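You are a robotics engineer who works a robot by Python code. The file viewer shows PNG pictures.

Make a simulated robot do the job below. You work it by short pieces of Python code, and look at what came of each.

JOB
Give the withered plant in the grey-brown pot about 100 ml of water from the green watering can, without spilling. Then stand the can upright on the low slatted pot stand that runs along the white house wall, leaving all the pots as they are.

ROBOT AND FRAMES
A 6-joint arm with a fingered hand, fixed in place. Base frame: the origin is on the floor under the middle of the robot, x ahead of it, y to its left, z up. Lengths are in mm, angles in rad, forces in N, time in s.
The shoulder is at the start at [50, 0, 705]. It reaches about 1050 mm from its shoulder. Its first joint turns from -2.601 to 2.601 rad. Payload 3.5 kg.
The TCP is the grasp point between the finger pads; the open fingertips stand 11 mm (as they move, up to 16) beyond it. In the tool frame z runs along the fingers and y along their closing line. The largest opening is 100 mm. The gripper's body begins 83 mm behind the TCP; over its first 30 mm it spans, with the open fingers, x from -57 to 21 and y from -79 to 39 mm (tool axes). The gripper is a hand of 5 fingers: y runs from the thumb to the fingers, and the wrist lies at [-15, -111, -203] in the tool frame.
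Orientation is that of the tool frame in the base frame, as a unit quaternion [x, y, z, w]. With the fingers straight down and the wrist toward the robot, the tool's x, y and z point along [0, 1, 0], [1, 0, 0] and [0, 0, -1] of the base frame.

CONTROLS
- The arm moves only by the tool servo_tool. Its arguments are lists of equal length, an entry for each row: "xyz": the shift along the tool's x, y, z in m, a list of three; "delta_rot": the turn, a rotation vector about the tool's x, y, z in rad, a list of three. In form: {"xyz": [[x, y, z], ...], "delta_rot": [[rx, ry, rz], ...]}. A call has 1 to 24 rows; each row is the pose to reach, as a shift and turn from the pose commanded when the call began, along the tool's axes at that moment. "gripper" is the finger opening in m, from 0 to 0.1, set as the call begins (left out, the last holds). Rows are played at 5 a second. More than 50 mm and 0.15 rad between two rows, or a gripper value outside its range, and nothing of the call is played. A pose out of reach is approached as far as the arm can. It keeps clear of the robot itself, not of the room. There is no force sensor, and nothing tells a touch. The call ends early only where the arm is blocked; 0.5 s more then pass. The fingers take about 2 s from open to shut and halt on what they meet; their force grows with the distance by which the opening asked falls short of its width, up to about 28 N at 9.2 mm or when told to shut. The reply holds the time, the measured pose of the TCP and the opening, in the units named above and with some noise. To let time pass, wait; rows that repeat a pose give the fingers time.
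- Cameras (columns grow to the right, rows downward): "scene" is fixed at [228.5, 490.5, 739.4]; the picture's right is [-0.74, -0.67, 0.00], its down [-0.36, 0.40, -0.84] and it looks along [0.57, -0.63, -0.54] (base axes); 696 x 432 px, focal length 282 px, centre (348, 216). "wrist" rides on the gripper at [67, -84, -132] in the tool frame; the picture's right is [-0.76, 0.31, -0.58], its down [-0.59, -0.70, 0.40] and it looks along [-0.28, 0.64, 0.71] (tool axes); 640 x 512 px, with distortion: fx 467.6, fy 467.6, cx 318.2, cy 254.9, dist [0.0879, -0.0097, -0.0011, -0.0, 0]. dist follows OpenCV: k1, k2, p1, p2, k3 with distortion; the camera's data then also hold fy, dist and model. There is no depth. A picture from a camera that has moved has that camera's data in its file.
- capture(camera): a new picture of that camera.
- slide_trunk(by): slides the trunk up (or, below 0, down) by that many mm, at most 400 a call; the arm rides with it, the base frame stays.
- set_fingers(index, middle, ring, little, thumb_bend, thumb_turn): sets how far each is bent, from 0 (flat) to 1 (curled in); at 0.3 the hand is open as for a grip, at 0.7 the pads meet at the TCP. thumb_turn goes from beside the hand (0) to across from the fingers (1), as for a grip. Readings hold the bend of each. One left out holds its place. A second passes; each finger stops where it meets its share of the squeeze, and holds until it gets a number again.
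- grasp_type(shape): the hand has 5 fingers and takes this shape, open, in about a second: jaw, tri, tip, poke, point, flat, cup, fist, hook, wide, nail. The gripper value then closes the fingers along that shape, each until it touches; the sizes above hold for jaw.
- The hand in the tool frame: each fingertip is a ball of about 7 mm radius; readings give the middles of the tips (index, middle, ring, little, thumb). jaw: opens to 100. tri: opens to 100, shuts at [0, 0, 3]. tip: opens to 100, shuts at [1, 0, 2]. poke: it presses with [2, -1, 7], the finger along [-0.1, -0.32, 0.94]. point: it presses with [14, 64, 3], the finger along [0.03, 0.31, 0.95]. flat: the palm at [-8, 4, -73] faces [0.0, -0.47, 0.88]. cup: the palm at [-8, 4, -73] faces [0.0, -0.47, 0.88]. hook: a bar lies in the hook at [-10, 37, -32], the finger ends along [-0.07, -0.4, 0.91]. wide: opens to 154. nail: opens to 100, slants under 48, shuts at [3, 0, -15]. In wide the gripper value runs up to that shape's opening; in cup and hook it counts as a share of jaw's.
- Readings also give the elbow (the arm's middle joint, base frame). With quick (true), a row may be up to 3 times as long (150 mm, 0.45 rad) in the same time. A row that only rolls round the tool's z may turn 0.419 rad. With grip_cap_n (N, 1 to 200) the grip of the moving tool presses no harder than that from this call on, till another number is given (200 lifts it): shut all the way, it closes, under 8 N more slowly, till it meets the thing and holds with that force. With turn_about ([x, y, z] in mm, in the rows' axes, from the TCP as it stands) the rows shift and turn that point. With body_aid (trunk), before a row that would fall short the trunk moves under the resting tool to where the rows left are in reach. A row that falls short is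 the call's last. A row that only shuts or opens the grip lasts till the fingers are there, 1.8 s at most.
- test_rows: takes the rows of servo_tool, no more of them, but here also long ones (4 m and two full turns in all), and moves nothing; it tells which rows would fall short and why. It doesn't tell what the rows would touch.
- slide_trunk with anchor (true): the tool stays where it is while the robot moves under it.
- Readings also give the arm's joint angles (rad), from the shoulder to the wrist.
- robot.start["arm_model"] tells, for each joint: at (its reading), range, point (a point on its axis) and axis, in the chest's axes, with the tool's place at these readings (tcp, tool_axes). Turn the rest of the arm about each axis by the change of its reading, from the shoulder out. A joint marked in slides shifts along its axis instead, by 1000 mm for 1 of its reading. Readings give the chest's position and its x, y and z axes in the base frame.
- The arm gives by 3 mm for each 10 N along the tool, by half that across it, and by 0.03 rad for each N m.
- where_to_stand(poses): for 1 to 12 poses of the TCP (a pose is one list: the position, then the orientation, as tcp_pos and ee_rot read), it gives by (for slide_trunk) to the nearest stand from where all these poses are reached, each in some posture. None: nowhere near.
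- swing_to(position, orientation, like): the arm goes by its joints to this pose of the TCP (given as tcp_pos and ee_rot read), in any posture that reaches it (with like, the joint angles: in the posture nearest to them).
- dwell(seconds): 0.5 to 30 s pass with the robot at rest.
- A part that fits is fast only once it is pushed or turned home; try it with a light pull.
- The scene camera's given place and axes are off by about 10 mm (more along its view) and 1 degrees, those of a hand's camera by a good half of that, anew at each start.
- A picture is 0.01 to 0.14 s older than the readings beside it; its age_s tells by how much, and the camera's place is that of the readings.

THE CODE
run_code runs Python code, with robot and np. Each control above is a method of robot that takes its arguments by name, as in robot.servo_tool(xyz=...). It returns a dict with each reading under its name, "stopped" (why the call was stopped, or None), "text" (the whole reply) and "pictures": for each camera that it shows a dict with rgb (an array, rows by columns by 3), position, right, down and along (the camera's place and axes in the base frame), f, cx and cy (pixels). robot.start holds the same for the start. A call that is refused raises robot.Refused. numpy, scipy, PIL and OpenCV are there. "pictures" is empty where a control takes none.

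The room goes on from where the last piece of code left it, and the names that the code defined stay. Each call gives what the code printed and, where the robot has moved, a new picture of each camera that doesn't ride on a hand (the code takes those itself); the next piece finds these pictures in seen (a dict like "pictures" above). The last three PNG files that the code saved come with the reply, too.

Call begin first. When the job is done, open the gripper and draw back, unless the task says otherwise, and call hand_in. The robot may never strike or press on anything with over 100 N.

Request:
begin()

```text
The code runs in /workdir/runs/start0.
time_s: 0.0
tcp_pos: [215.6, -491.7, 493.2]
ee_rot: [0.707, 0.707, 0.001, 0.001]
opening: 100.0
shape: jaw
bend: [0.3, 0.3, 0.3, 0.3, 0.3, 0.98]
fingertips: [[7.0, 55.1, -0.2], [-10.5, 56.7, 4.7], [-28.0, 57.3, 0.1], [-43.0, 53.0, -21.2], [-0.5, -58.3, 3.1]]
joint angles: [1.461, 1.553, 0.0, 0.03, 0.642, -1.491, -1.494]
elbow: [94.2, -409.0, 699.5]
trunk travel left (down, up): [-200.0, 510.0]
chest position: [-0.9, 0.1, 705.7]
chest axes: [[1.0, 0.0, 0.0017], [0.0, 1.0, 0.0005], [-0.0017, -0.0005, 1.0]]
at 0 s; pictures: scene
```

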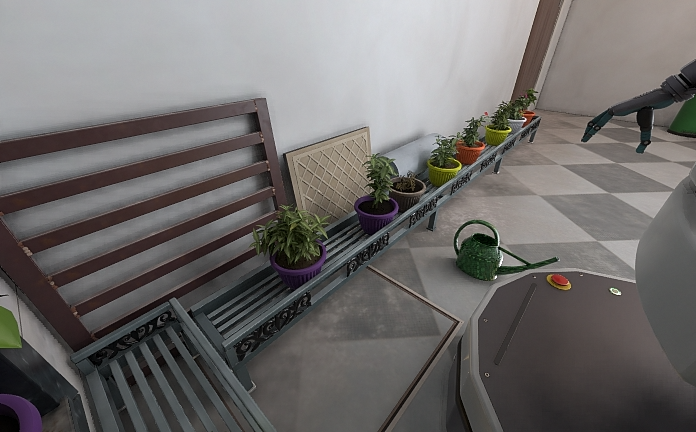

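```python
import numpy as np, cv2, json
from PIL import Image
print(robot.start.keys())
for k,v in robot.start.items():
    if k not in ('pictures',): print(k, v)
p=robot.start['pictures']['scene']
print({k:v for k,v in p.items() if k!='rgb'})
im=Image.fromarray(p['rgb'])
im.crop((330,100,620,330)).resize((1450,1150),Image.LANCZOS).save('a.png')
w=robot.capture(camera='wrist')
pw=w['pictures']['wrist']
print({k:v for k,v in pw.items() if k!='rgb'})
Image.fromarray(pw['rgb']).save('w.png')
```

```text
dict_keys(['stopped', 'text', 'time_s', 'tcp_pos', 'ee_rot', 'opening', 'shape', 'bend', 'fingertips', 'joint angles', 'elbow', 'trunk travel left (down, up)', 'chest position', 'chest axes', 'pictures', 'arm_model'])
stopped None
text time_s: 0.0
tcp_pos: [215.6, -491.7, 493.2]
ee_rot: [0.707, 0.707, 0.001, 0.001]
opening: 100.0
shape: jaw
bend: [0.3, 0.3, 0.3, 0.3, 0.3, 0.98]
fingertips: [[7.0, 55.1, -0.2], [-10.5, 56.7, 4.7], [-28.0, 57.3, 0.1], [-43.0, 53.0, -21.2], [-0.5, -58.3, 3.1]]
joint angles: [1.461, 1.553, 0.0, 0.03, 0.642, -1.491, -1.494]
elbow: [94.2, -409.0, 699.5]
trunk travel left (down, up): [-200.0, 510.0]
chest position: [-0.9, 0.1, 705.7]
chest axes: [[1.0, 0.0, 0.0017], [0.0, 1.0, 0.0005], [-0.0017, -0.0005, 1.0]]
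time_s 0.0
tcp_pos [215.6, -491.7, 493.2]
ee_rot [0.707, 0.707, 0.001, 0.001]
opening 100.0
shape jaw
bend [0.3, 0.3, 0.3, 0.3, 0.3, 0.98]
fingertips [[7.0, 55.1, -0.2], [-10.5, 56.7, 4.7], [-28.0, 57.3, 0.1], [-43.0, 53.0, -21.2], [-0.5, -58.3, 3.1]]
joint angles [1.461, 1.553, 0.0, 0.03, 0.642, -1.491, -1.494]
elbow [94.2, -409.0, 699.5]
trunk travel left (down, up) [-200.0, 510.0]
chest position [-0.9, 0.1, 705.7]
chest axes [[1.0, 0.0, 0.0017], [0.0, 1.0, 0.0005], [-0.0017, -0.0005, 1.0]]
arm_model {'at': [1.46136, 1.55317, 0.0, 0.02897, 0.64298, -1.49103, -1.49383], 'range': [[-2.56563, 2.56563], [0.66323, 2.40855], [0.0, 0.0], [0.0, 0.33161], [-2.86234, 2.86234], [-2.00713, 2.00713], [-3.00197, 3.00197]], 'point': [[51.0, 0.3, -129.8], [51.2, 0.3, 0.2], [90.5, -357.5, -6.0], [95.8, -406.2, -6.9], [95.8, -406.2, -6.9], [106.7, -505.6, -8.6], [145.7, -505.6, -60.6]], 'axis': [[-0.0017, -0.0005, -1.0], [-0.994, -0.1092, 0.0017], [0.0, 0.0, 0.0], [0.1091, -0.9939, -0.0174], [0.1091, -0.9939, -0.0174], [-0.7977, -0.0771, -0.5981], [0.5999, -0.0004, -0.8001]], 'slides': [False, False, False, True, False, False, False], 'tcp': [217.4, -490.7, -211.9], 'tool_axes': [[0.0, 1.0, -0.0004], [1.0, 0.0, -0.0024], [-0.0024, -0.0004, -1.0]]}
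{'position': array([228.5, 490.5, 739.4]), 'right': array([-0.7409, -0.6716,  0.    ]), 'down': array([-0.3599,  0.3971, -0.8443]), 'along': array([ 0.567 , -0.6255, -0.5359]), 'f': 281.8, 'cx': 348.0, 'cy': 216.0, 'age_s': 0.055}
{'position': array([ 131.9, -424.4,  625.5]), 'right': array([ 0.3071, -0.757 ,  0.5768]), 'down': array([-0.7026, -0.5892, -0.3991]), 'along': array([ 0.6418, -0.2826, -0.7128]), 'f': 467.6, 'cx': 318.2, 'cy': 254.9, 'fy': 467.6, 'dist': array([ 0.0879, -0.0097, -0.0011, -0.    ,  0.    ]), 'model': 'radial', 'age_s': 0.037}
at 0 s; pictures: a.png, w.png
```

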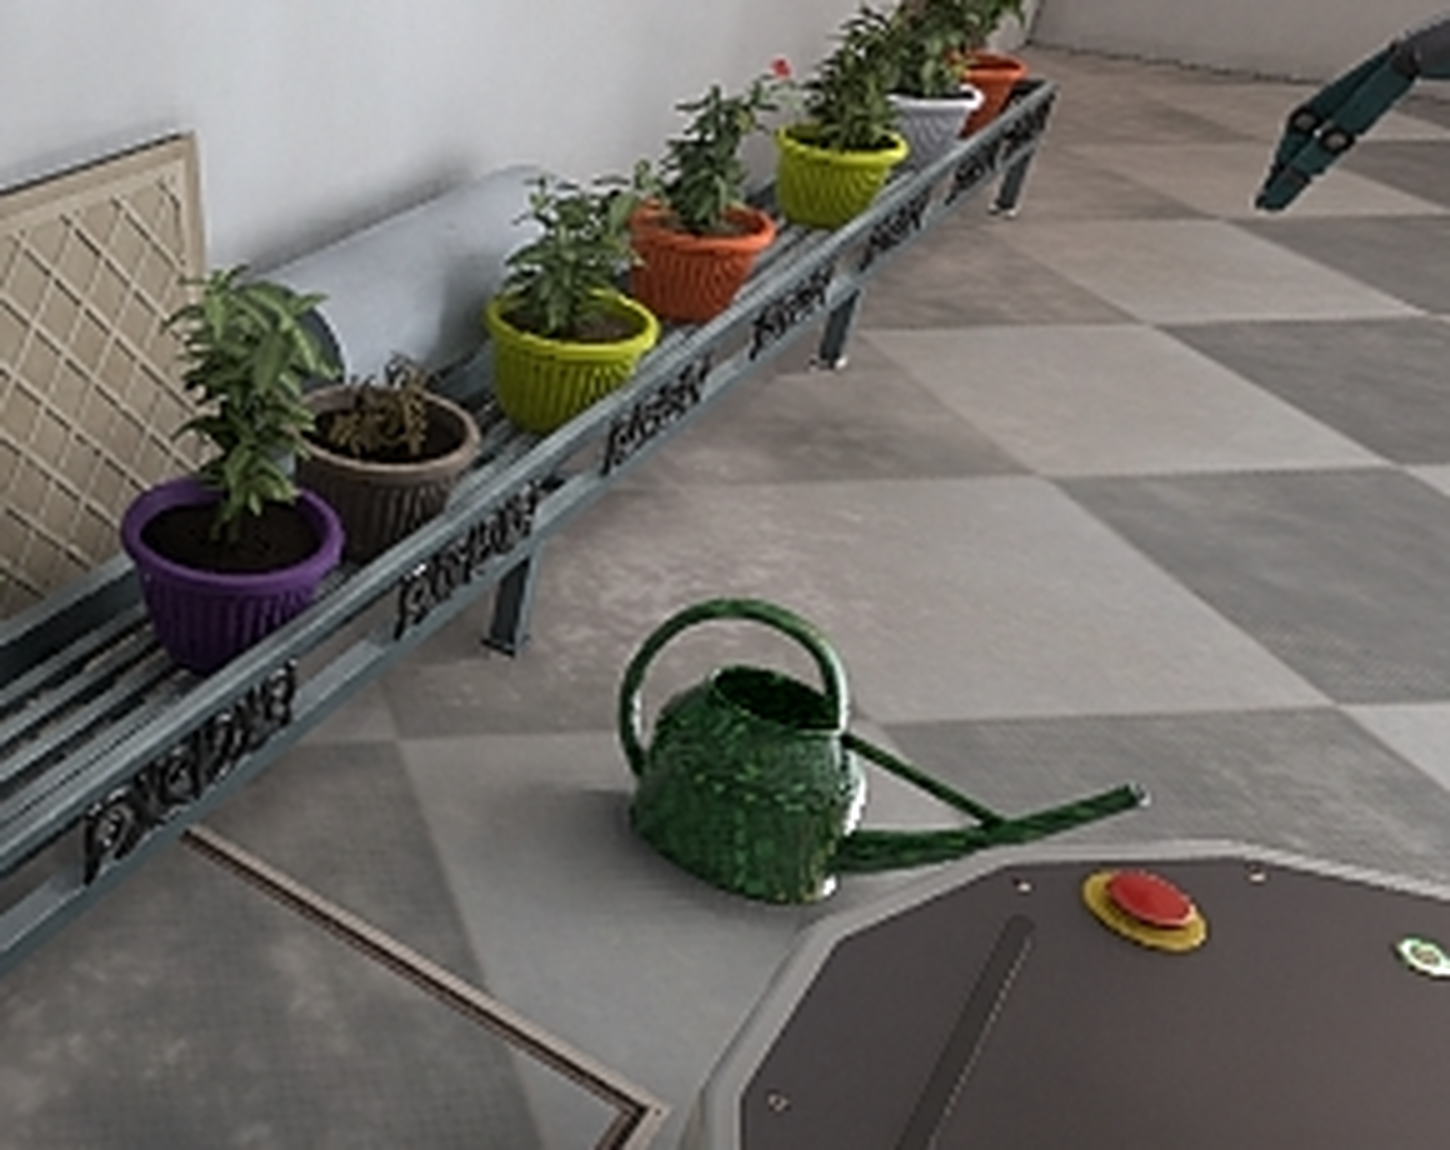

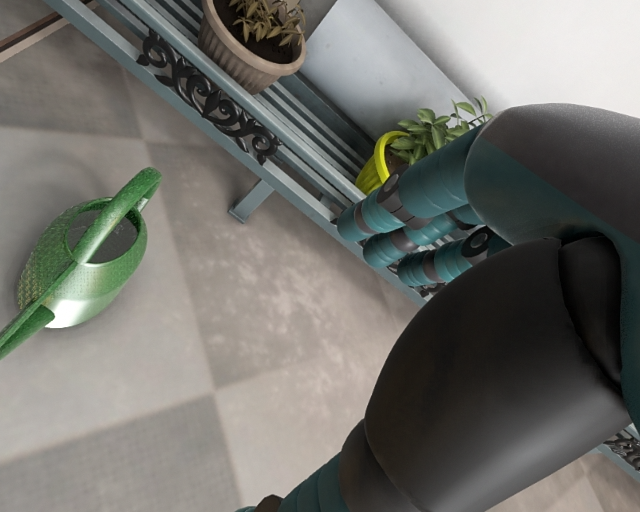

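```python
from scipy.spatial.transform import Rotation as Rot
np.set_printoptions(precision=3,suppress=True,linewidth=160)
def ray(p,u,v):
    if 'dist' in p and p['dist'] is not None:
        K=np.array([[p['f'],0,p['cx']],[0,p.get('fy',p['f']),p['cy']],[0,0,1.]])
        x,y=cv2.undistortPoints(np.array([[[u,v]]],float),K,np.array(p['dist'],float))[0,0]
    else:
        x=(u-p['cx'])/p['f'];y=(v-p['cy'])/p['f']
    d=np.array(p['along'])+x*np.array(p['right'])+y*np.array(p['down'])
    return np.array(p['position'],float),d/np.linalg.norm(d)
def onz(p,u,v,z):
    o,d=ray(p,u,v);return o+d*(z-o[2])/d[2]
def proj(p,X):
    X=np.atleast_2d(X)-p['position']
    c=np.stack([X@p['right'],X@p['down'],X@p['along']],1)
    x=c[:,0]/c[:,2];y=c[:,1]/c[:,2]
    if 'dist' in p and p['dist'] is not None:
        k1,k2,p1,p2,k3=p['dist'];r2=x*x+y*y;g=1+k1*r2+k2*r2**2+k3*r2**3
        x,y=x*g+2*p1*x*y+p2*(r2+2*x*x),y*g+p1*(r2+2*y*y)+2*p2*x*y
    return np.stack([p['cx']+p['f']*x,p['cy']+p.get('fy',p['f'])*y],1)
def tri(*obs):
    A=np.zeros((3,3));b=np.zeros(3);rs=[]
    for p,u,v in obs:
        o,d=ray(p,u,v);M=np.eye(3)-np.outer(d,d);A+=M;b+=M@o;rs.append((o,M))
    X=np.linalg.solve(A,b)
    return X,[round(float(np.linalg.norm(M@(X-o))),1) for o,M in rs]
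def crop(p,box,s,name,grid=None):
    im=Image.fromarray(p['rgb']).crop(box).resize((int((box[2]-box[0])*s),int((box[3]-box[1])*s)),Image.LANCZOS)
    a=np.array(im)
    if grid:
        for u in range((box[0]//grid+1)*grid,box[2],grid):
            x=int((u+.5-box[0])*s);cv2.line(a,(x,0),(x,10),(255,255,0),1);cv2.putText(a,str(u),(x-12,22),0,.4,(255,255,0),1)
        for v in range((box[1]//grid+1)*grid,box[3],grid):
            y=int((v+.5-box[1])*s);cv2.line(a,(0,y),(10,y),(255,255,0),1);cv2.putText(a,str(v),(12,y+4),0,.4,(255,255,0),1)
    Image.fromarray(a).save(name)
S0=p;W0=pw
def s(x,y): return (330+x/5-.5,100+y/5-.5)
print('can bottom front',onz(S0,*s(790,903),0),onz(S0,*s(640,835),0))
print('leg',onz(S0,*s(500,650),0),onz(W0,238,216,0),tri((S0,*s(500,650)),(W0,238,216)))
print('tile corner',onz(S0,*s(398,742),0),onz(W0,147,143,0))
print('tile corner',onz(S0,*s(880,722),0),onz(W0,215,389,0))
print('handle top',tri((S0,*s(735,605)),(W0,128,197)))
print('opening',tri((S0,*s(775,700)),(W0,103,235)))
print('pot',tri((S0,*s(385,430)),(W0,256,18)))
for z in (100,150,200): print('tip',onz(S0,*s(1140,795),z))
```

```text
can bottom front [ 348.728 -390.784    0.   ] [ 459.411 -386.731    0.   ]
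leg [ 658.891 -536.738    0.   ] [ 652.288 -508.274    0.   ] (array([ 643.245, -506.948,   17.984]), [4.6, 4.6])
tile corner [ 656.604 -359.772    0.   ] [ 658.868 -327.043    0.   ]
tile corner [ 368.473 -657.164    0.   ] [ 378.412 -611.35     0.   ]
handle top (array([ 427.941, -382.712,  212.176]), [14.2, 14.2])
opening (array([ 395.082, -383.789,  159.692]), [3.7, 3.7])
pot (array([ 704.076, -359.921,  270.729]), [0.8, 0.8])
tip [ 191.779 -536.133  100.   ]
tip [ 194.651 -455.852  150.   ]
tip [ 197.522 -375.571  200.   ]
at 0 s; pictures: none, as the robot has not moved
```

```python
AM=robot.start['arm_model']
q0=np.array(AM['at']);PT=np.array(AM['point']);AX=np.array(AM['axis']);RG=np.array(AM['range'])
T0p=np.array(AM['tcp']);T0R=np.array(AM['tool_axes']).T
def fk(q,chest=(-0.9,0.1,705.7),full=False):
    R=np.eye(3);t=np.zeros(3);pts=[]
    for i in range(7):
        pts.append(R@PT[i]+t+np.array(chest))
        d=q[i]-q0[i]
        if i==2: continue
        if AM['slides'][i]: t=t+R@AX[i]*1000*d
        else:
            Ri=Rot.from_rotvec(AX[i]/np.linalg.norm(AX[i])*d).as_matrix()
            t=t+R@(PT[i]-Ri@PT[i]);R=R@Ri
    P=R@T0p+t+np.array(chest)
    return (P,R@T0R,pts) if full else (P,R@T0R)
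from scipy.optimize import least_squares
IDX=[0,1,3,4,5,6]
def ik(P,R,qi,cz=705.7):
    def f(x):
        q=np.zeros(7);q[IDX]=x
        p_,R_=fk(q,(-0.9,0.1,cz))
        return np.r_[(p_-P)/300,Rot.from_matrix(R_@R.T).as_rotvec()]
    r=least_squares(f,np.array(qi)[IDX]);q=np.zeros(7);q[IDX]=r.x
    return q,r.cost
def marg(q): 
    m=np.minimum(q-RG[:,0],RG[:,1]-q)[IDX]; return m
last=robot.start
def pose(r): return np.array(r['tcp_pos'],float),Rot.from_quat(r['ee_rot']).as_matrix()
CP,CR=pose(last)
def show(r):
    print({k:r[k] for k in ('time_s','tcp_pos','ee_rot','opening','bend','joint angles','chest position','stopped') if k in r})
def rows_for(poses):
    xyz=[(CR.T@(P-CP)/1000).tolist() for P,R in poses]
    rot=[Rot.from_matrix(CR.T@R).as_rotvec().tolist() for P,R in poses]
    return xyz,rot
def interp(P0,R0,P1,R1,step=30,ang=0.1,ease=False):
    rv=Rot.from_matrix(R0.T@R1).as_rotvec()
    n=int(max(1,np.ceil(np.linalg.norm(P1-P0)/step),np.ceil(np.linalg.norm(rv)/ang)))
    if ease: n=int(np.ceil(n*1.57))+1
    out=[]
    for i in range(1,n+1):
        a=i/n
        if ease: a=(1-np.cos(np.pi*a))/2
        out.append((P0+(P1-P0)*a,R0@Rot.from_rotvec(rv*a).as_matrix()))
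    return out
def play(poses,**kw):
    global CP,CR,last
    for i in range(0,len(poses),24):
        ch=poses[i:i+24];xyz,rot=rows_for(ch)
        last=robot.servo_tool(xyz=xyz,delta_rot=rot,**kw)
        CP,CR=ch[-1][0].copy(),ch[-1][1].copy()
        P,R=pose(last)
        e=np.linalg.norm(P-CP);ea=np.linalg.norm(Rot.from_matrix(R@CR.T).as_rotvec())
        if last['stopped'] or e>20 or ea>0.12:
            print('STOP',last['text'],e,ea);CP,CR=P,R;return False
    return True
def go(P,R=None,step=30,ang=0.1,ease=False,**kw):
    R=CR if R is None else R
    return play(interp(CP,CR,np.array(P,float),R,step,ang,ease),**kw)
def sync(r):
    global CP,CR,last
    last=r;CP,CR=pose(r)
PICS={}
def snap(name,cam='wrist',save=True):
    global last
    r=robot.capture(camera=cam);p=r['pictures'][cam];p['read']={k:v for k,v in r.items() if k!='pictures'};PICS[name]=p
    if save: Image.fromarray(p['rgb']).save(name+'.png')
    return p
# camera in tool frame
Ct=CR.T@(W0['position']-CP);CRt=CR.T@np.stack([W0['right'],W0['down'],W0['along']],1)
print(Ct,CRt)
print(fk(np.array(last['joint angles'])))
print(w.keys())
for sh in ('fist','flat'):
    r=robot.grasp_type(shape=sh);snap('sh_'+sh);print(r['text'])
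```

```text
[  67.3    -83.325 -132.536] [[-0.757 -0.589 -0.283]
 [ 0.309 -0.704  0.64 ]
 [-0.576  0.397  0.715]]
(array([ 216.586, -491.56 ,  493.585]), array([[-0.   ,  1.   , -0.003],
       [ 1.   ,  0.   , -0.   ],
       [-0.   , -0.003, -1.   ]]))
dict_keys(['stopped', 'text', 'taken', 'pictures'])
time_s: 1.6
tcp_pos: [215.5, -491.7, 493.2]
ee_rot: [0.707, 0.707, 0.001, 0.001]
opening: 0.0
shape: fist
bend: [0.98, 0.96, 0.95, 0.94, 0.94, 0.65]
fingertips: [[3.8, -16.3, -43.5], [-10.6, -18.2, -37.0], [-24.3, -19.8, -42.6], [-36.4, -18.0, -44.4], [20.8, 20.0, -18.0]]
joint angles: [1.461, 1.553, 0.0, 0.03, 0.642, -1.491, -1.494]
elbow: [94.2, -409.0, 699.5]
trunk travel left (down, up): [-200.0, 510.0]
chest position: [-0.9, 0.1, 705.7]
chest axes: [[1.0, 0.0, 0.0017], [0.0, 1.0, 0.0005], [-0.0017, -0.0005, 1.0]]
time_s: 2.5
tcp_pos: [215.7, -491.7, 493.2]
ee_rot: [0.707, 0.707, 0.001, 0.001]
opening: 92.8
shape: flat
bend: [0.02, 0.05, 0.09, 0.17, 0.7, 0.13]
fingertips: [[11.6, 90.4, -24.4], [-11.3, 94.9, -15.0], [-31.4, 84.8, -18.1], [-53.8, 62.4, -27.5], [42.0, 55.0, -44.6]]
joint angles: [1.461, 1.553, 0.0, 0.03, 0.642, -1.491, -1.494]
elbow: [94.9, -404.9, 696.0]
trunk travel left (down, up): [-200.0, 510.0]
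chest position: [-0.9, 0.1, 705.7]
chest axes: [[1.0, 0.0, 0.0017], [0.0, 1.0, 0.0005], [-0.0017, -0.0005, 1.0]]
at 2 s; pictures: scene, sh_fist.png, sh_flat.png
```

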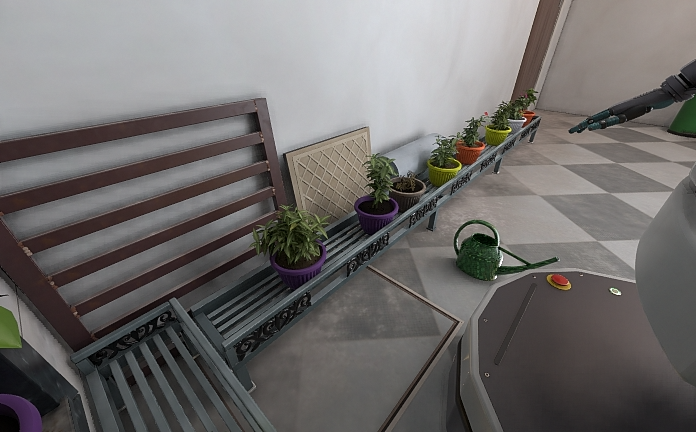

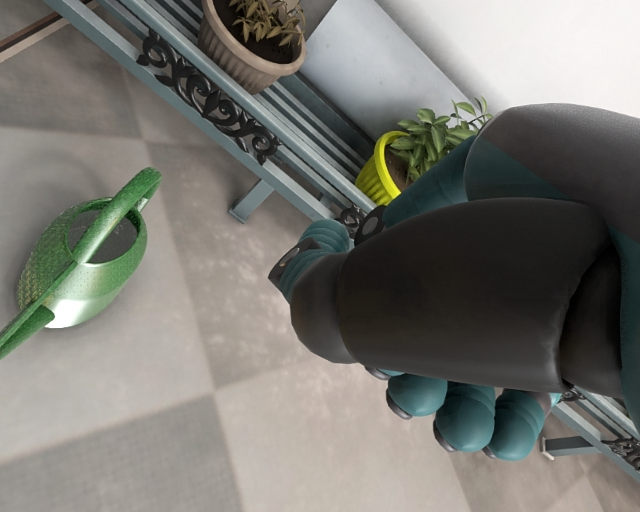

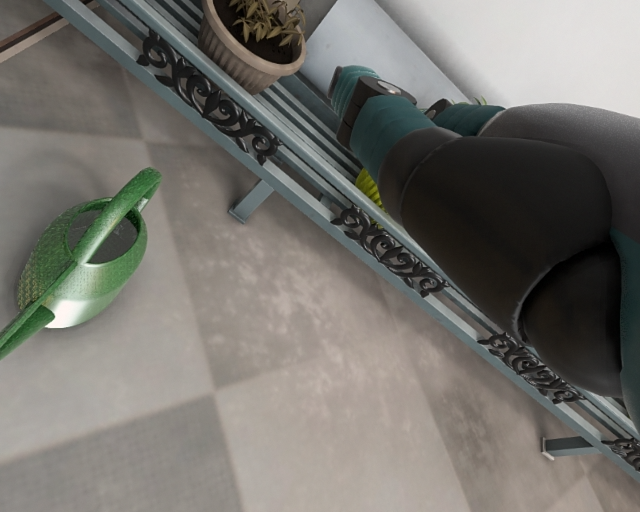

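```python
def viewpose(C,T,px=(200,290),cz=None,qi=None,wq=0.15):
    cz=last['chest position'][2] if cz is None else cz
    qi=np.array(last['joint angles']) if qi is None else qi
    C=np.array(C,float);d=np.array(T,float)-C;d/=np.linalg.norm(d)
    dc=np.array([(px[0]-318.2)/467.6,(px[1]-254.9)/467.6,1]);dt=CRt@(dc/np.linalg.norm(dc))
    R0=Rot.align_vectors([d],[dt])[0].as_matrix()
    best=None
    for a in np.arange(0,360,10):
        R=Rot.from_rotvec(d*np.radians(a)).as_matrix()@R0;P=C-R@Ct
        q,c=ik(P,R,qi,cz);m=marg(q)*[1,1,5,1,1,1]
        if c>1e-8: continue
        sc=min(m.min(),0.25)-wq*np.linalg.norm(q-qi)-(0.3 if abs(q[5])<0.3 else 0)
        if m.min()>0.02 and (best is None or sc>best[0]): best=(sc,P,R,q)
    return best
def checkpath(P1,R1,cz=None):
    cz=last['chest position'][2] if cz is None else cz
    q=np.array(last['joint angles']);mm=[];zs=[]
    for P,R in interp(CP,CR,np.array(P1,float),R1,40,0.15):
        q,c=ik(P,R,q,cz);mm.append(marg(q))
    return np.min(mm,0),q
b=viewpose((350,-385,620),(350,-385,0));print(b);print(checkpath(b[1],b[2]))
```

```text
(np.float64(0.1362319661691087), array([ 377.357, -422.836,  456.115]), array([[-0.463,  0.737, -0.492],
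       [ 0.877,  0.463, -0.131],
       [ 0.131, -0.492, -0.861]]), array([ 0.919,  1.533,  0.   ,  0.1  ,  0.148, -1.64 , -1.394]))
(array([1.211, 0.849, 0.035, 2.322, 0.367, 1.526]), array([ 0.919,  1.533,  0.   ,  0.1  ,  0.148, -1.64 , -1.394]))
at 2 s; pictures: none, as the robot has not moved
```

```python
go(b[1],b[2]);show(last);robot.dwell(seconds=0.5);snap('v1')
b=viewpose((690,-330,760),(720,-330,200));print(b);print(checkpath(b[1],b[2]))
```

```text
STOP time_s: 4.2
tcp_pos: [326.9, -445.0, 466.6]
ee_rot: [0.564, 0.805, -0.131, -0.132]
opening: 0.0
shape: flat
bend: [0.0, 0.0, 0.0, 0.0, 0.7, 0.0]
fingertips: [[11.8, 93.3, -28.4], [-11.4, 101.5, -23.7], [-31.5, 93.6, -26.6], [-55.5, 72.1, -37.9], [39.9, 56.3, -45.1]]
joint angles: [1.079, 1.553, 0.0, 0.068, 0.284, -1.574, -1.408]
elbow: [263.8, -398.0, 696.1]
out of reach, approached as far as the arm can: row 6 (row 6: the arm would meet the robot's body; short by 11.0 mm and 0.052 rad)
joints allow a turn about the tool's z of: [0.524, 0.0]
trunk travel left (down, up): [-200.0, 510.0]
chest position: [-0.6, 0.1, 705.7]
chest axes: [[1.0, 0.0, 0.0013], [0.0, 1.0, 0.0004], [-0.0013, -0.0004, 1.0]] 56.09885539179618 0.23176718924514525
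{'time_s': 4.2, 'tcp_pos': [326.9, -445.0, 466.6], 'ee_rot': [0.564, 0.805, -0.131, -0.132], 'opening': 0.0, 'bend': [0.0, 0.0, 0.0, 0.0, 0.7, 0.0], 'joint angles': [1.079, 1.553, 0.0, 0.068, 0.284, -1.574, -1.408], 'chest position': [-0.6, 0.1, 705.7], 'stopped': None}
(np.float64(0.05780716476667955), array([ 694.537, -376.498,  596.123]), array([[ 0.22 ,  0.885, -0.41 ],
       [ 0.965, -0.136,  0.225],
       [ 0.143, -0.445, -0.884]]), array([ 0.593,  1.726,  0.   ,  0.284,  0.198, -1.606, -0.337]))
(array([1.548, 0.683, 0.048, 2.581, 0.401, 1.714]), array([ 0.593,  1.726,  0.   ,  0.284,  0.198, -1.606, -0.337]))
at 5 s; pictures: scene, v1.png
```

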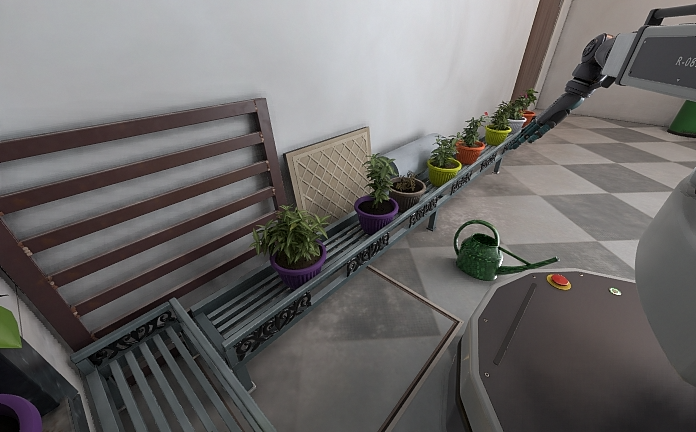

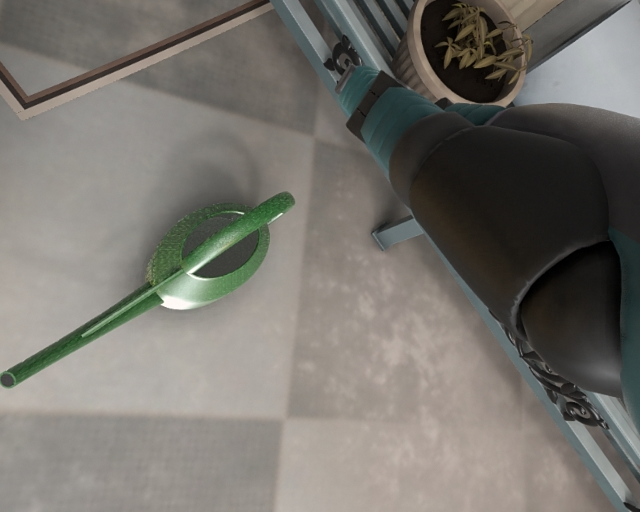

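```python
def test(poses,**kw):
    xyz,rot=rows_for(poses)
    r=robot.test_rows(xyz=xyz,delta_rot=rot,**kw);return r
r=test([(b[1],b[2])]);print(r)
qc=np.array(last['joint angles'])
for name,dq in [('q1-',[-.5,0,0,0,0,0,0]),('q1+',[.5,0,0,0,0,0,0]),('q2+',[0,.4,0,0,0,0,0]),('q2-',[0,-.4,0,0,0,0,0]),('sl',[0,0,0,.2,0,0,0]),('q4-',[0,0,0,0,-.8,0,0]),('q5-',[0,0,0,0,0,-.3,0]),('q5+',[0,0,0,0,0,.6,0]),('q6+',[0,0,0,0,0,0,.8]),('q6-',[0,0,0,0,0,0,-.8])]:
    ps=[fk(qc+np.array(dq)*a) for a in np.linspace(.1,1,10)]
    print(name,test(ps)['text'])
```

```text
{'stopped': None, 'text': "would fall short: row 1 (row 1: the arm would meet the robot's body; short by 396.0 mm and 0.559 rad; another posture of the arm reaches the last pose; with body_aid the robot looks for a place from which the rows are in reach)\nfingertips at the last pose, as now bent (base frame): [[791.0, -380.0, 583.0], [792.0, -402.0, 572.0], [780.0, -422.0, 575.0], [762.0, -444.0, 592.0], [771.0, -352.0, 619.0]]", 'would fall short': "row 1 (row 1: the arm would meet the robot's body; short by 396.0 mm and 0.559 rad; another posture of the arm reaches the last pose; with body_aid the robot looks for a place from which the rows are in reach)", 'fingertips at the last pose, as now bent (base frame)': [[791.0, -380.0, 583.0], [792.0, -402.0, 572.0], [780.0, -422.0, 575.0], [762.0, -444.0, 592.0], [771.0, -352.0, 619.0]], 'pictures': {}}
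q1- would fall short: row 1, 2, 3, 4, 5, 6, 7, 8, 9, 10 (row 1: the arm would meet the robot's body; short by 26.0 mm and 0.052 rad; the last pose is in reach with the trunk moved by 50.0 mm; with body_aid the robot looks for a place from which the rows are in reach)
fingertips at the last pose, as now bent (base frame): [[561.0, -173.0, 462.0], [582.0, -183.0, 453.0], [593.0, -203.0, 458.0], [601.0, -231.0, 475.0], [523.0, -177.0, 493.0]]
q1+ would fall short: row 1, 2, 3, 4, 5, 6, 7, 8, 9, 10 (row 1: the arm would meet the robot's body; short by 24.0 mm and 0.052 rad; the last pose is in reach with the trunk moved by 50.0 mm; with body_aid the robot looks for a place from which the rows are in reach)
fingertips at the last pose, as now bent (base frame): [[179.0, -525.0, 462.0], [182.0, -548.0, 453.0], [171.0, -568.0, 458.0], [152.0, -590.0, 475.0], [155.0, -495.0, 493.0]]
q2+ would fall short: row 1, 2, 3, 4, 5, 6, 7, 8, 9, 10 (row 1: the arm would meet the robot's body; short by 23.0 mm and 0.035 rad; the last pose is in reach with the trunk moved by 50.0 mm; with body_aid the robot looks for a place from which the rows are in reach)
fingertips at the last pose, as now bent (base frame): [[440.0, -445.0, 686.0], [455.0, -466.0, 687.0], [453.0, -485.0, 699.0], [443.0, -506.0, 723.0], [400.0, -422.0, 703.0]]
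q2- would fall short: row 1, 2, 3, 4, 5, 6, 7, 8, 9, 10 (row 1: the arm would meet the robot's body; short by 21.0 mm and 0.035 rad; the last pose is in reach with the trunk moved by 50.0 mm; with body_aid the robot looks for a place from which the rows are in reach)
fingertips at the last pose, as now bent (base frame): [[350.0, -278.0, 277.0], [361.0, -292.0, 259.0], [361.0, -315.0, 256.0], [357.0, -347.0, 263.0], [321.0, -276.0, 317.0]]
sl would fall short: row 1, 2, 3, 4, 5, 6, 7, 8, 9, 10 (row 1: the arm would meet the robot's body; short by 18.0 mm and 0.0 rad; the last pose is in reach with the trunk moved by 50.0 mm; with body_aid the robot looks for a place from which the rows are in reach)
fingertips at the last pose, as now bent (base frame): [[510.0, -574.0, 459.0], [524.0, -593.0, 450.0], [524.0, -615.0, 454.0], [518.0, -643.0, 471.0], [475.0, -559.0, 490.0]]
q4- would fall short: row 1, 2, 3, 4, 5, 6, 7, 8, 9, 10 (row 1: the arm would meet the robot's body; short by 14.0 mm and 0.07 rad; the last pose is in reach with the trunk moved by 50.0 mm; with body_aid the robot looks for a place from which the rows are in reach)
fingertips at the last pose, as now bent (base frame): [[231.0, -497.0, 439.0], [238.0, -520.0, 430.0], [245.0, -539.0, 440.0], [255.0, -558.0, 466.0], [221.0, -468.0, 478.0]]
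q5- would fall short: row 1, 2, 3, 4, 5, 6, 7, 8, 9, 10 (row 1: the arm would meet the robot's body; short by 8.0 mm and 0.035 rad; the last pose is in reach with the trunk moved by 200.0 mm; with body_aid the robot looks for a place from which the rows are in reach)
fingertips at the last pose, as now bent (base frame): [[374.0, -333.0, 480.0], [388.0, -348.0, 465.0], [390.0, -371.0, 463.0], [388.0, -402.0, 473.0], [343.0, -330.0, 518.0]]
q5+ every row is in reach
fingertips at the last pose, as now bent (base frame): [[478.0, -537.0, 494.0], [489.0, -559.0, 499.0], [483.0, -576.0, 513.0], [467.0, -591.0, 538.0], [441.0, -505.0, 503.0]]
q6+ would fall short: row 1, 2, 3, 4, 5, 6, 7, 8, 9, 10 (row 1: the arm would meet the robot's body; short by 5.0 mm and 0.087 rad; another posture of the arm reaches the last pose; with body_aid the robot looks for a place from which the rows are in reach)
fingertips at the last pose, as now bent (base frame): [[433.0, -444.0, 460.0], [429.0, -465.0, 446.0], [414.0, -482.0, 447.0], [390.0, -501.0, 462.0], [419.0, -416.0, 498.0]]
q6- every row is in reach
fingertips at the last pose, as now bent (base frame): [[370.0, -378.0, 454.0], [394.0, -383.0, 450.0], [409.0, -398.0, 459.0], [420.0, -420.0, 482.0], [329.0, -388.0, 480.0]]
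at 5 s; pictures: scene
```

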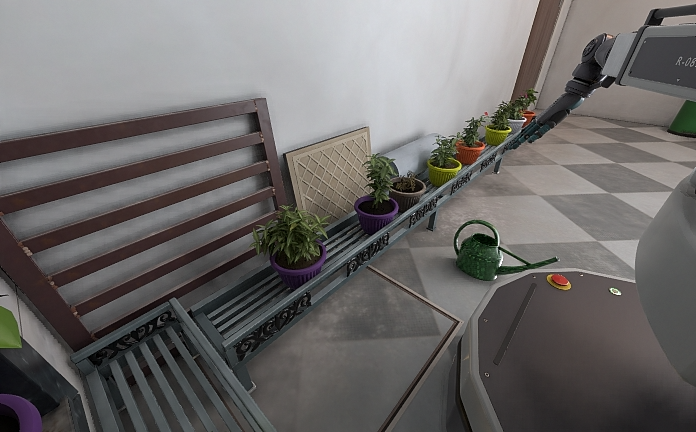

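```python
import re,time
qc=np.array(last['joint angles'])
play([fk(qc+np.array([0,0,0,0,0,.4,0])*a) for a in np.linspace(.2,1,5)]);show(last)
qc=np.array(last['joint angles'])
t=time.time()
LIM={}
for q6 in np.arange(-2.9,2.95,0.4):
    qa=qc.copy();qa[6]=q6
    ps=[fk(qc+(qa-qc)*a) for a in np.linspace(1/8,1,8)]
    q5s=np.linspace(qc[5]-0.05,-2.0,16)
    for v in q5s:
        qb=qa.copy();qb[5]=v;ps.append(fk(qb))
    try:
        r=test(ps)
    except robot.Refused as e:
        print(q6,e);continue
    m=re.search(r'row (\d+)',r.get('would fall short',''))
    n=int(m.group(1)) if m else None
    print(round(q6,2),n,None if (n is None or n<=8) else round(q5s[n-9],2),r.get('would fall short','')[-230:-120])
print(time.time()-t)
```

```text
{'time_s': 6.4, 'tcp_pos': [367.8, -523.7, 476.8], 'ee_rot': [0.632, 0.747, -0.205, 0.032], 'opening': 0.0, 'bend': [0.0, 0.0, 0.0, 0.0, 0.7, 0.0], 'joint angles': [1.077, 1.557, 0.0, 0.066, 0.284, -1.175, -1.405], 'chest position': [-0.6, 0.1, 705.7], 'stopped': None}
-2.9 None None 
-2.5 None None 
-2.1 None None 
-1.7 18 -1.69 0, 21, 22, 23, 24 (row 18: the arm would meet the robot's body; short by 5.0 mm and 0.017 rad; the last pose i
-1.3 16 -1.59 0, 21, 22, 23, 24 (row 16: the arm would meet the robot's body; short by 9.0 mm and 0.035 rad; the last pose i
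-0.9 20 -1.79 0, 21, 22, 23, 24 (row 20: the arm would meet the robot's body; short by 8.0 mm and 0.035 rad; the last pose i
-0.5 None None 
-0.1 None None 
0.3 None None 
0.7 None None 
1.1 None None 
1.5 None None 
1.9 8 None 19, 20, 21, 22, 23, 24 (row 8: joint 6 at its end (1 is at the shoulder); short by 4.0 mm and 1.274 rad; anoth
2.3 7 None 19, 20, 21, 22, 23, 24 (row 7: joint 6 at its end (1 is at the shoulder); short by 5.0 mm and 1.326 rad; anoth
2.7 7 None 19, 20, 21, 22, 23, 24 (row 7: joint 6 at its end (1 is at the shoulder); short by 5.0 mm and 0.995 rad; anoth
3.766570568084717
at 6 s; pictures: scene
```

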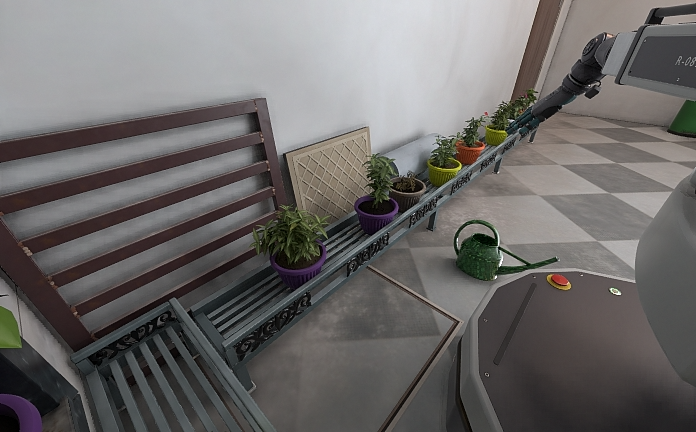

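```python
def selfok(q):
    if q[5]<-1.48 and -2.05<q[6]<-0.55: return False
    if q[5]>1.48 and 1.1<q[6]<2.6: return False
    return True
def viewpose(C,T,px=(200,290),cz=None,qi=None,wq=0.15):
    cz=last['chest position'][2] if cz is None else cz
    qi=np.array(last['joint angles']) if qi is None else qi
    C=np.array(C,float);d=np.array(T,float)-C;d/=np.linalg.norm(d)
    dc=np.array([(px[0]-318.2)/467.6,(px[1]-254.9)/467.6,1]);dt=CRt@(dc/np.linalg.norm(dc))
    R0=Rot.align_vectors([d],[dt])[0].as_matrix()
    best=None
    for a in np.arange(0,360,10):
        R=Rot.from_rotvec(d*np.radians(a)).as_matrix()@R0;P=C-R@Ct
        q,c=ik(P,R,qi,cz);m=marg(q)*[1,1,5,1,1,1]
        if c>1e-8 or not selfok(q): continue
        sc=min(m.min(),0.25)-wq*np.linalg.norm(q-qi)-(0.3 if abs(q[5])<0.3 else 0)
        if m.min()>0.02 and (best is None or sc>best[0]): best=(sc,P,R,q)
    return best
def jpath(q1,step=35,ang=0.12):
    cz=last['chest position'][2]
    qa,_=ik(CP,CR,np.array(last['joint angles']),cz)
    n=1
    while True:
        ps=[fk(qa+(q1-qa)*i/n,(-0.9,0.1,cz)) for i in range(n+1)]
        if all(np.linalg.norm(a[0]-b_[0])<step and np.linalg.norm(Rot.from_matrix(a[1].T@b_[1]).as_rotvec())<ang for a,b_ in zip(ps,ps[1:])): break
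        n+=1
    ok=all(selfok(qa+(q1-qa)*i/n) for i in range(1,n+1))
    return ps[1:],ok
b=viewpose((690,-330,760),(720,-330,200));print(b)
ps,ok=jpath(b[3]);print(ok,[p_[0].round() for p_ in ps[::3]]);print(test(ps[:24])['text'])
```

```text
(np.float64(0.047221136986972084), array([ 694.537, -376.498,  596.123]), array([[ 0.22 ,  0.885, -0.41 ],
       [ 0.965, -0.136,  0.225],
       [ 0.143, -0.445, -0.884]]), array([ 0.593,  1.726,  0.   ,  0.284,  0.198, -1.606, -0.337]))
False [array([ 393., -522.,  481.]), array([ 470., -502.,  502.]), array([ 547., -471.,  528.]), array([ 622., -429.,  559.]), array([ 695., -376.,  596.])]
every row is in reach
fingertips at the last pose, as now bent (base frame): [[791.0, -380.0, 583.0], [792.0, -402.0, 572.0], [782.0, -422.0, 576.0], [762.0, -444.0, 592.0], [771.0, -352.0, 619.0]]
at 6 s; pictures: scene
```

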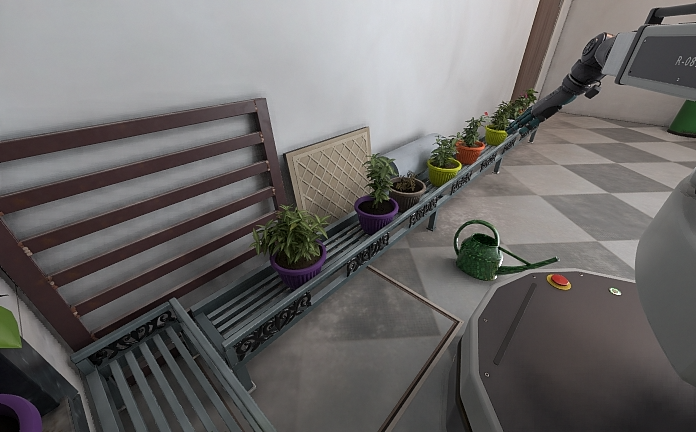

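```python
def onx(p,u,v,x):
    o,d=ray(p,u,v);return o+d*(x-o[0])/d[0]
print('plant top',onx(S0,378,155,700),'plant1',onx(S0,290,207,700),'wall foot',onz(S0,535,108,0))
b=viewpose((590,-350,740),(720,-330,200),px=(200,250));print(b)
ps,ok=jpath(b[3]);print(ok);t_=test(ps[:24]);print(t_['text'])
if 'would fall short' not in t_:
    play(ps);robot.dwell(seconds=0.5);snap('v2')
```

```text
plant top [ 700.    -161.697  445.238] plant1 [700.    168.02  411.127] wall foot [  971.228 -3769.783     0.   ]
(np.float64(0.09084575258881386), array([ 680.569, -345.89 ,  595.714]), array([[-0.987,  0.044,  0.155],
       [-0.045,  0.849, -0.526],
       [-0.154, -0.526, -0.836]]), array([ 0.501,  1.744,  0.   ,  0.224,  0.154, -1.653, -2.104]))
False
every row is in reach
fingertips at the last pose, as now bent (base frame): [[668.0, -249.0, 570.0], [691.0, -243.0, 565.0], [711.0, -247.0, 576.0], [731.0, -258.0, 600.0], [636.0, -273.0, 599.0]]
at 10 s; pictures: scene, v2.png
```

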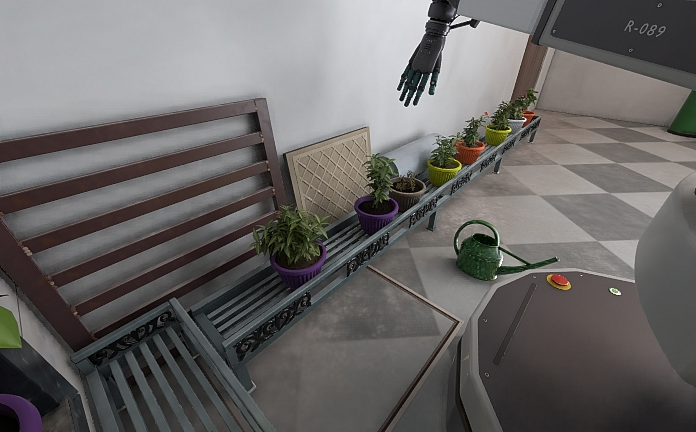

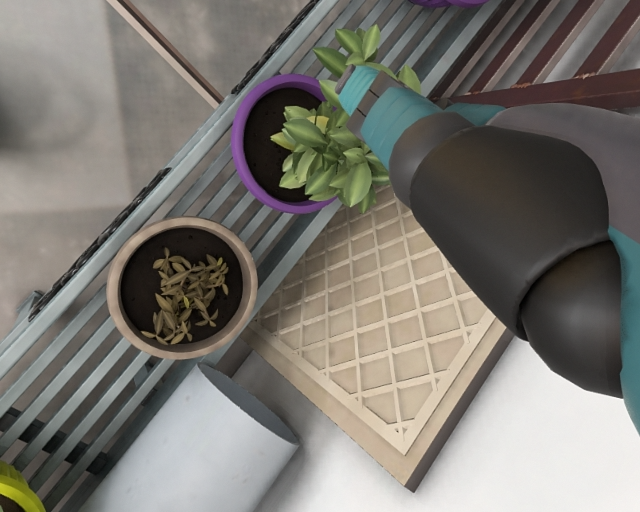

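```python
def view(name,C,T,px=(200,280),minz=330,**kw):
    b=viewpose(C,T,px,**kw)
    if b is None: print('no pose');return False
    ps,ok=jpath(b[3])
    A=np.array([p_[0] for p_ in ps])
    print(name,b[1].round(),b[3],'path min',A.min(0).round(),'max',A.max(0).round())
    if A[:,2].min()<minz or A[:,0].max()>760: print('path unsafe');return False
    t_=test(ps[:24])
    if 'would fall short' in t_: print(t_['text']);return False
    if not play(ps): return False
    robot.dwell(seconds=0.5);snap(name);return True
view('v3',(590,-40,740),(720,-20,150),minz=540)
view('v4',(400,60,700),(720,-60,150),minz=520)
```

```text
v3 [664.  -7. 590.] [-0.023  1.763  0.     0.127  0.067 -1.701 -2.072] path min [ 664. -313.  590.] max [696.  -7. 595.]
no pose
at 13 s; pictures: scene, v3.png
```

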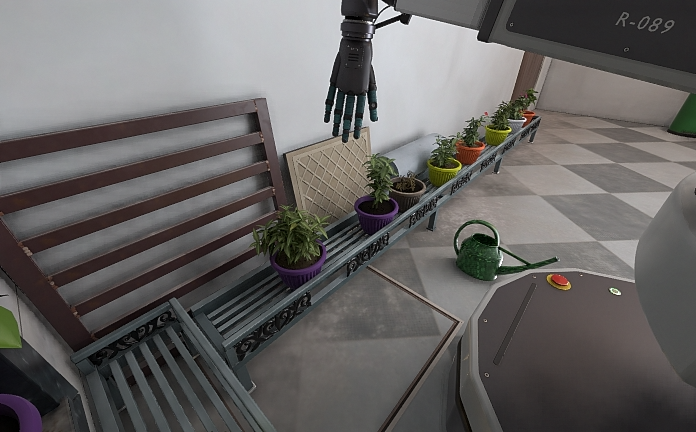

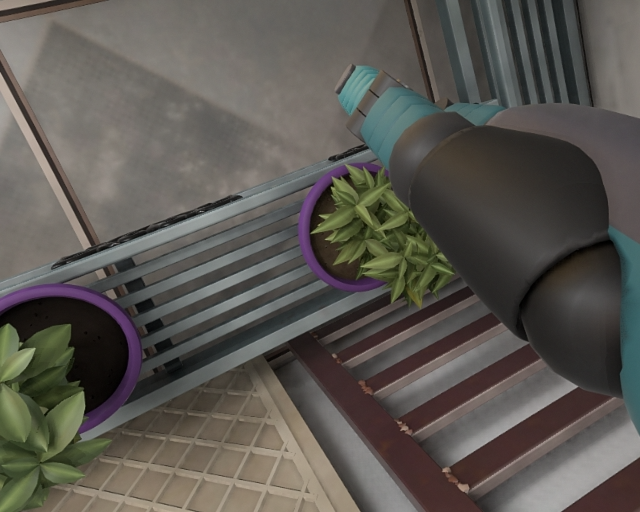

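```python
view('v4',(560,130,760),(720,200,150),px=(220,300),minz=540)
view('v5',(500,-200,760),(720,-100,150),px=(220,300),minz=540)
view('v6',(520,-520,720),(720,-520,150),px=(220,300),minz=520)
```

```text
v4 [618. 183. 609.] [-0.367  1.799  0.     0.109  0.013 -1.732 -2.159] path min [618.  26. 593.] max [660. 183. 609.]
v5 [ 583. -151.  620.] [ 0.299  1.843  0.     0.061  0.201 -1.762 -2.382] path min [ 583. -151.  610.] max [629. 151. 620.]
v6 [ 611. -511.  576.] [ 0.749  1.71   0.     0.261  0.179 -1.668 -2.406] path min [ 593. -511.  576.] max [ 626. -177.  618.]
at 23 s; pictures: scene, v4.png, v5.png, v6.png
```

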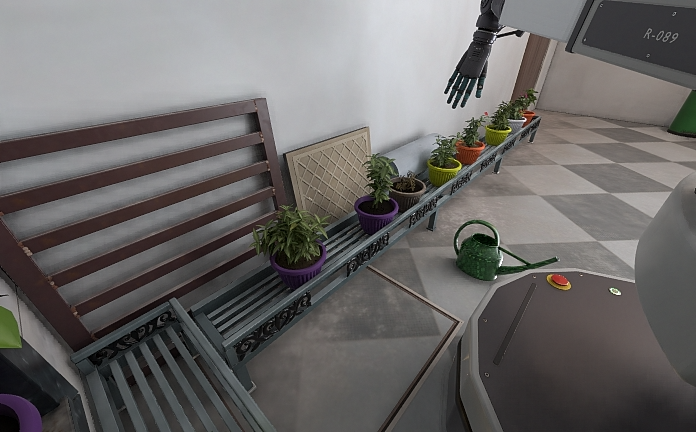

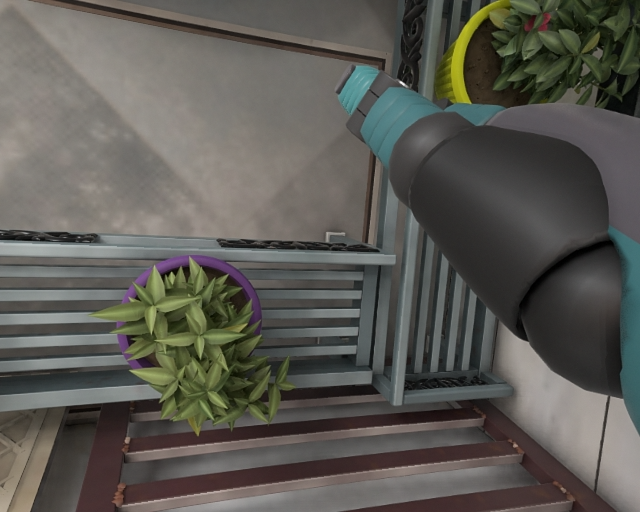

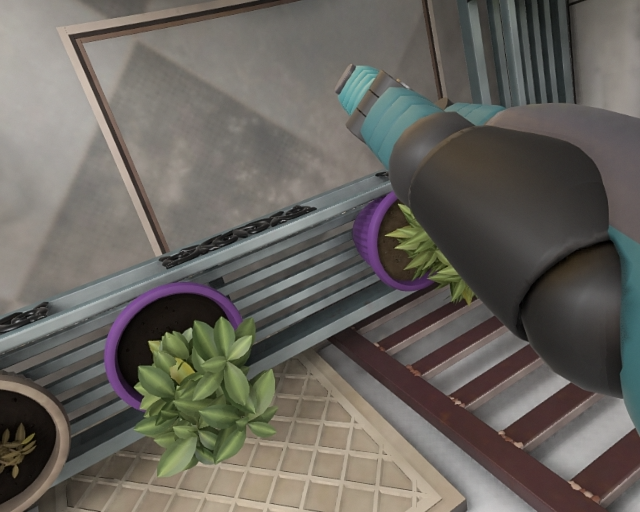

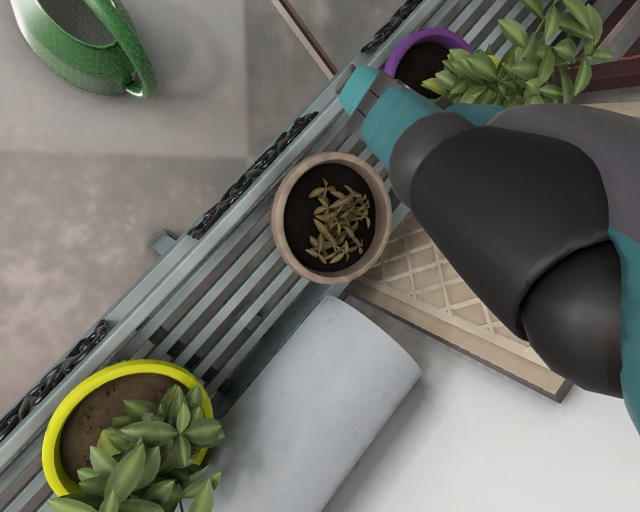

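```python
view('c1',(420,-640,500),(340,-385,110),px=(190,300),minz=340)
view('c2',(520,-400,520),(360,-385,110),px=(190,300),minz=340)
view('c3',(450,-120,450),(330,-385,110),px=(190,300),minz=300)
```

```text
c1 [ 352. -577.  357.] [ 1.175  1.368  0.     0.309  0.181 -1.804  0.084] path min [ 352. -577.  357.] max [ 598. -518.  566.]
would fall short: row 7, 8, 9, 10, 11, 12, 13, 14, 15, 16, 17, 18, 19, 20, 21, 22, 23, 24 (row 7: the arm would meet the robot's body; short by 10.0 mm and 0.07 rad; another posture of the arm reaches the last pose; with body_aid the robot looks for a place from which the rows are in reach)
fingertips at the last pose, as now bent (base frame): [[410.0, -627.0, 303.0], [391.0, -636.0, 288.0], [370.0, -644.0, 293.0], [345.0, -653.0, 313.0], [427.0, -617.0, 348.0]]
c2 [ 505. -387.  351.] [ 0.605  1.351  0.     0.241 -0.104 -1.863 -2.065] path min [ 505. -498.  351.] max [ 603. -387.  545.]
c3 [ 430. -188.  295.] [ 0.073  1.066  0.     0.06  -0.604 -1.587 -2.127] path min [ 430. -357.  294.] max [ 501. -188.  337.]
path unsafe
at 25 s; pictures: scene, c2.png
```

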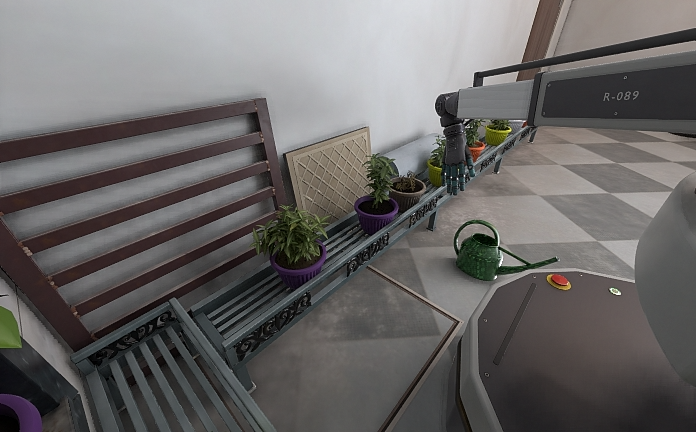

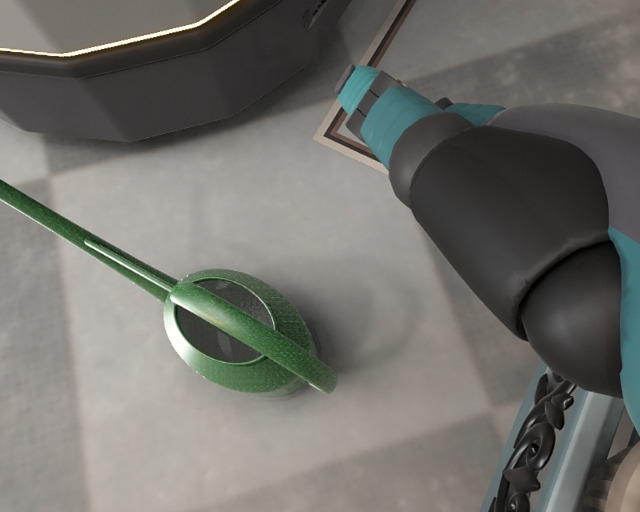

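```python
c2=PICS['c2']
for u,v in [(0,130),(130,143),(225,121),(310,65),(352,0)]: print('base low',onz(c2,u,v,40).round())
for z in (200,250,300):
    print(z,[onz(c2,u,v,z).round() for u,v in [(0,52),(68,55),(190,28),(240,0)]],[onz(S0,u,v,z).round() for u,v in [(570,269),(535,273),(498,288),(472,325),(470,375),(559,281)]])
for C in [(500,-80,330),(480,-60,380),(450,-100,400)]:
    b=viewpose(C,(320,-385,110),(190,290))
    if b: 
        ps,ok=jpath(b[3]);t_=test(ps[:24]);print(C,b[1],b[3],len(ps),t_['text'])
```

```text
base low [  33. -314.   40.]
base low [ 173. -256.   40.]
base low [ 255. -179.   40.]
base low [306. -65.  40.]
base low [307.  43.  40.]
200 [array([ 150., -285.,  200.]), array([ 198., -261.,  200.]), array([ 271., -191.,  200.]), array([ 294., -147.,  200.])] [array([ 163., -348.,  200.]), array([ 230., -266.,  200.]), array([ 286., -142.,  200.]), array([292.,  11., 200.]), array([252., 122., 200.]), array([ 176., -275.,  200.])]
250 [array([ 208., -303.,  250.]), array([ 249., -282.,  250.]), array([ 310., -223.,  250.]), array([ 329., -186.,  250.])] [array([ 169., -270.,  250.]), array([ 230., -196.,  250.]), array([281., -83., 250.]), array([286.,  55., 250.]), array([249., 156., 250.]), array([ 181., -204.,  250.])]
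300 [array([ 265., -320.,  300.]), array([ 299., -304.,  300.]), array([ 349., -255.,  300.]), array([ 365., -225.,  300.])] [array([ 175., -193.,  300.]), array([ 230., -126.,  300.]), array([276., -25., 300.]), array([280., 100., 300.]), array([247., 190., 300.]), array([ 186., -133.,  300.])]
(500, -80, 330) [ 440.103 -175.106  201.916] [-0.018  0.879  0.     0.172 -0.761 -1.748 -2.17 ] 11 every row is in reach
fingertips at the last pose, as now bent (base frame): [[347.0, -140.0, 196.0], [345.0, -137.0, 171.0], [360.0, -127.0, 156.0], [388.0, -112.0, 146.0], [374.0, -137.0, 238.0]]
(480, -60, 380) [ 433.529 -149.785  242.824] [-0.072  0.931  0.     0.118 -0.721 -1.711 -2.197] 11 every row is in reach
fingertips at the last pose, as now bent (base frame): [[339.0, -120.0, 234.0], [338.0, -115.0, 209.0], [353.0, -104.0, 195.0], [381.0, -86.0, 187.0], [363.0, -118.0, 277.0]]
(450, -100, 400) [ 420.47  -181.32   253.189] [ 0.02   0.958  0.     0.084 -0.692 -1.586 -2.121] 10 every row is in reach
fingertips at the last pose, as now bent (base frame): [[332.0, -143.0, 230.0], [335.0, -138.0, 205.0], [353.0, -127.0, 195.0], [383.0, -112.0, 192.0], [349.0, -145.0, 276.0]]
at 25 s; pictures: scene
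```

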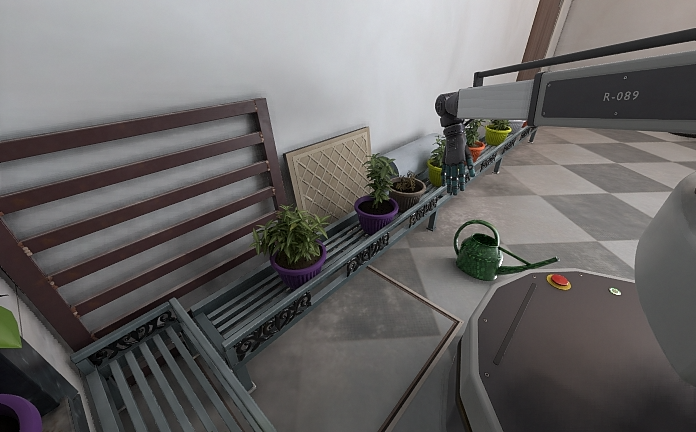

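```python
WR=np.array([-15,-111,-203.])
b=viewpose((490,-70,380),(330,-385,110),(190,290))
ps,ok=jpath(b[3]);tips=np.array(last['fingertips'])
for P,R in ps: 
    T=P+tips@R.T;print(P.round(),(P+R@WR).round(),T[T[:,2].argmin()].round())
```

```text
[ 505. -359.  333.] [ 637. -356.  523.] [ 520. -265.  297.]
[ 502. -333.  318.] [ 643. -313.  501.] [ 508. -239.  278.]
[ 499. -309.  303.] [ 644. -270.  480.] [ 494. -215.  261.]
[ 494. -285.  291.] [ 642. -228.  459.] [ 479. -194.  246.]
[ 488. -263.  280.] [ 637. -187.  440.] [ 463. -175.  232.]
[ 481. -243.  270.] [ 628. -147.  422.] [ 481. -157.  220.]
[ 474. -223.  262.] [ 616. -109.  405.] [ 464. -140.  209.]
[ 467. -205.  255.] [602. -73. 389.] [ 447. -126.  200.]
[ 459. -189.  249.] [584. -39. 374.] [ 430. -114.  193.]
[ 452. -173.  245.] [565.  -7. 360.] [ 413. -104.  187.]
[ 445. -159.  242.] [543.  23. 347.] [397. -96. 183.]
at 25 s; pictures: none, as the robot has not moved
```

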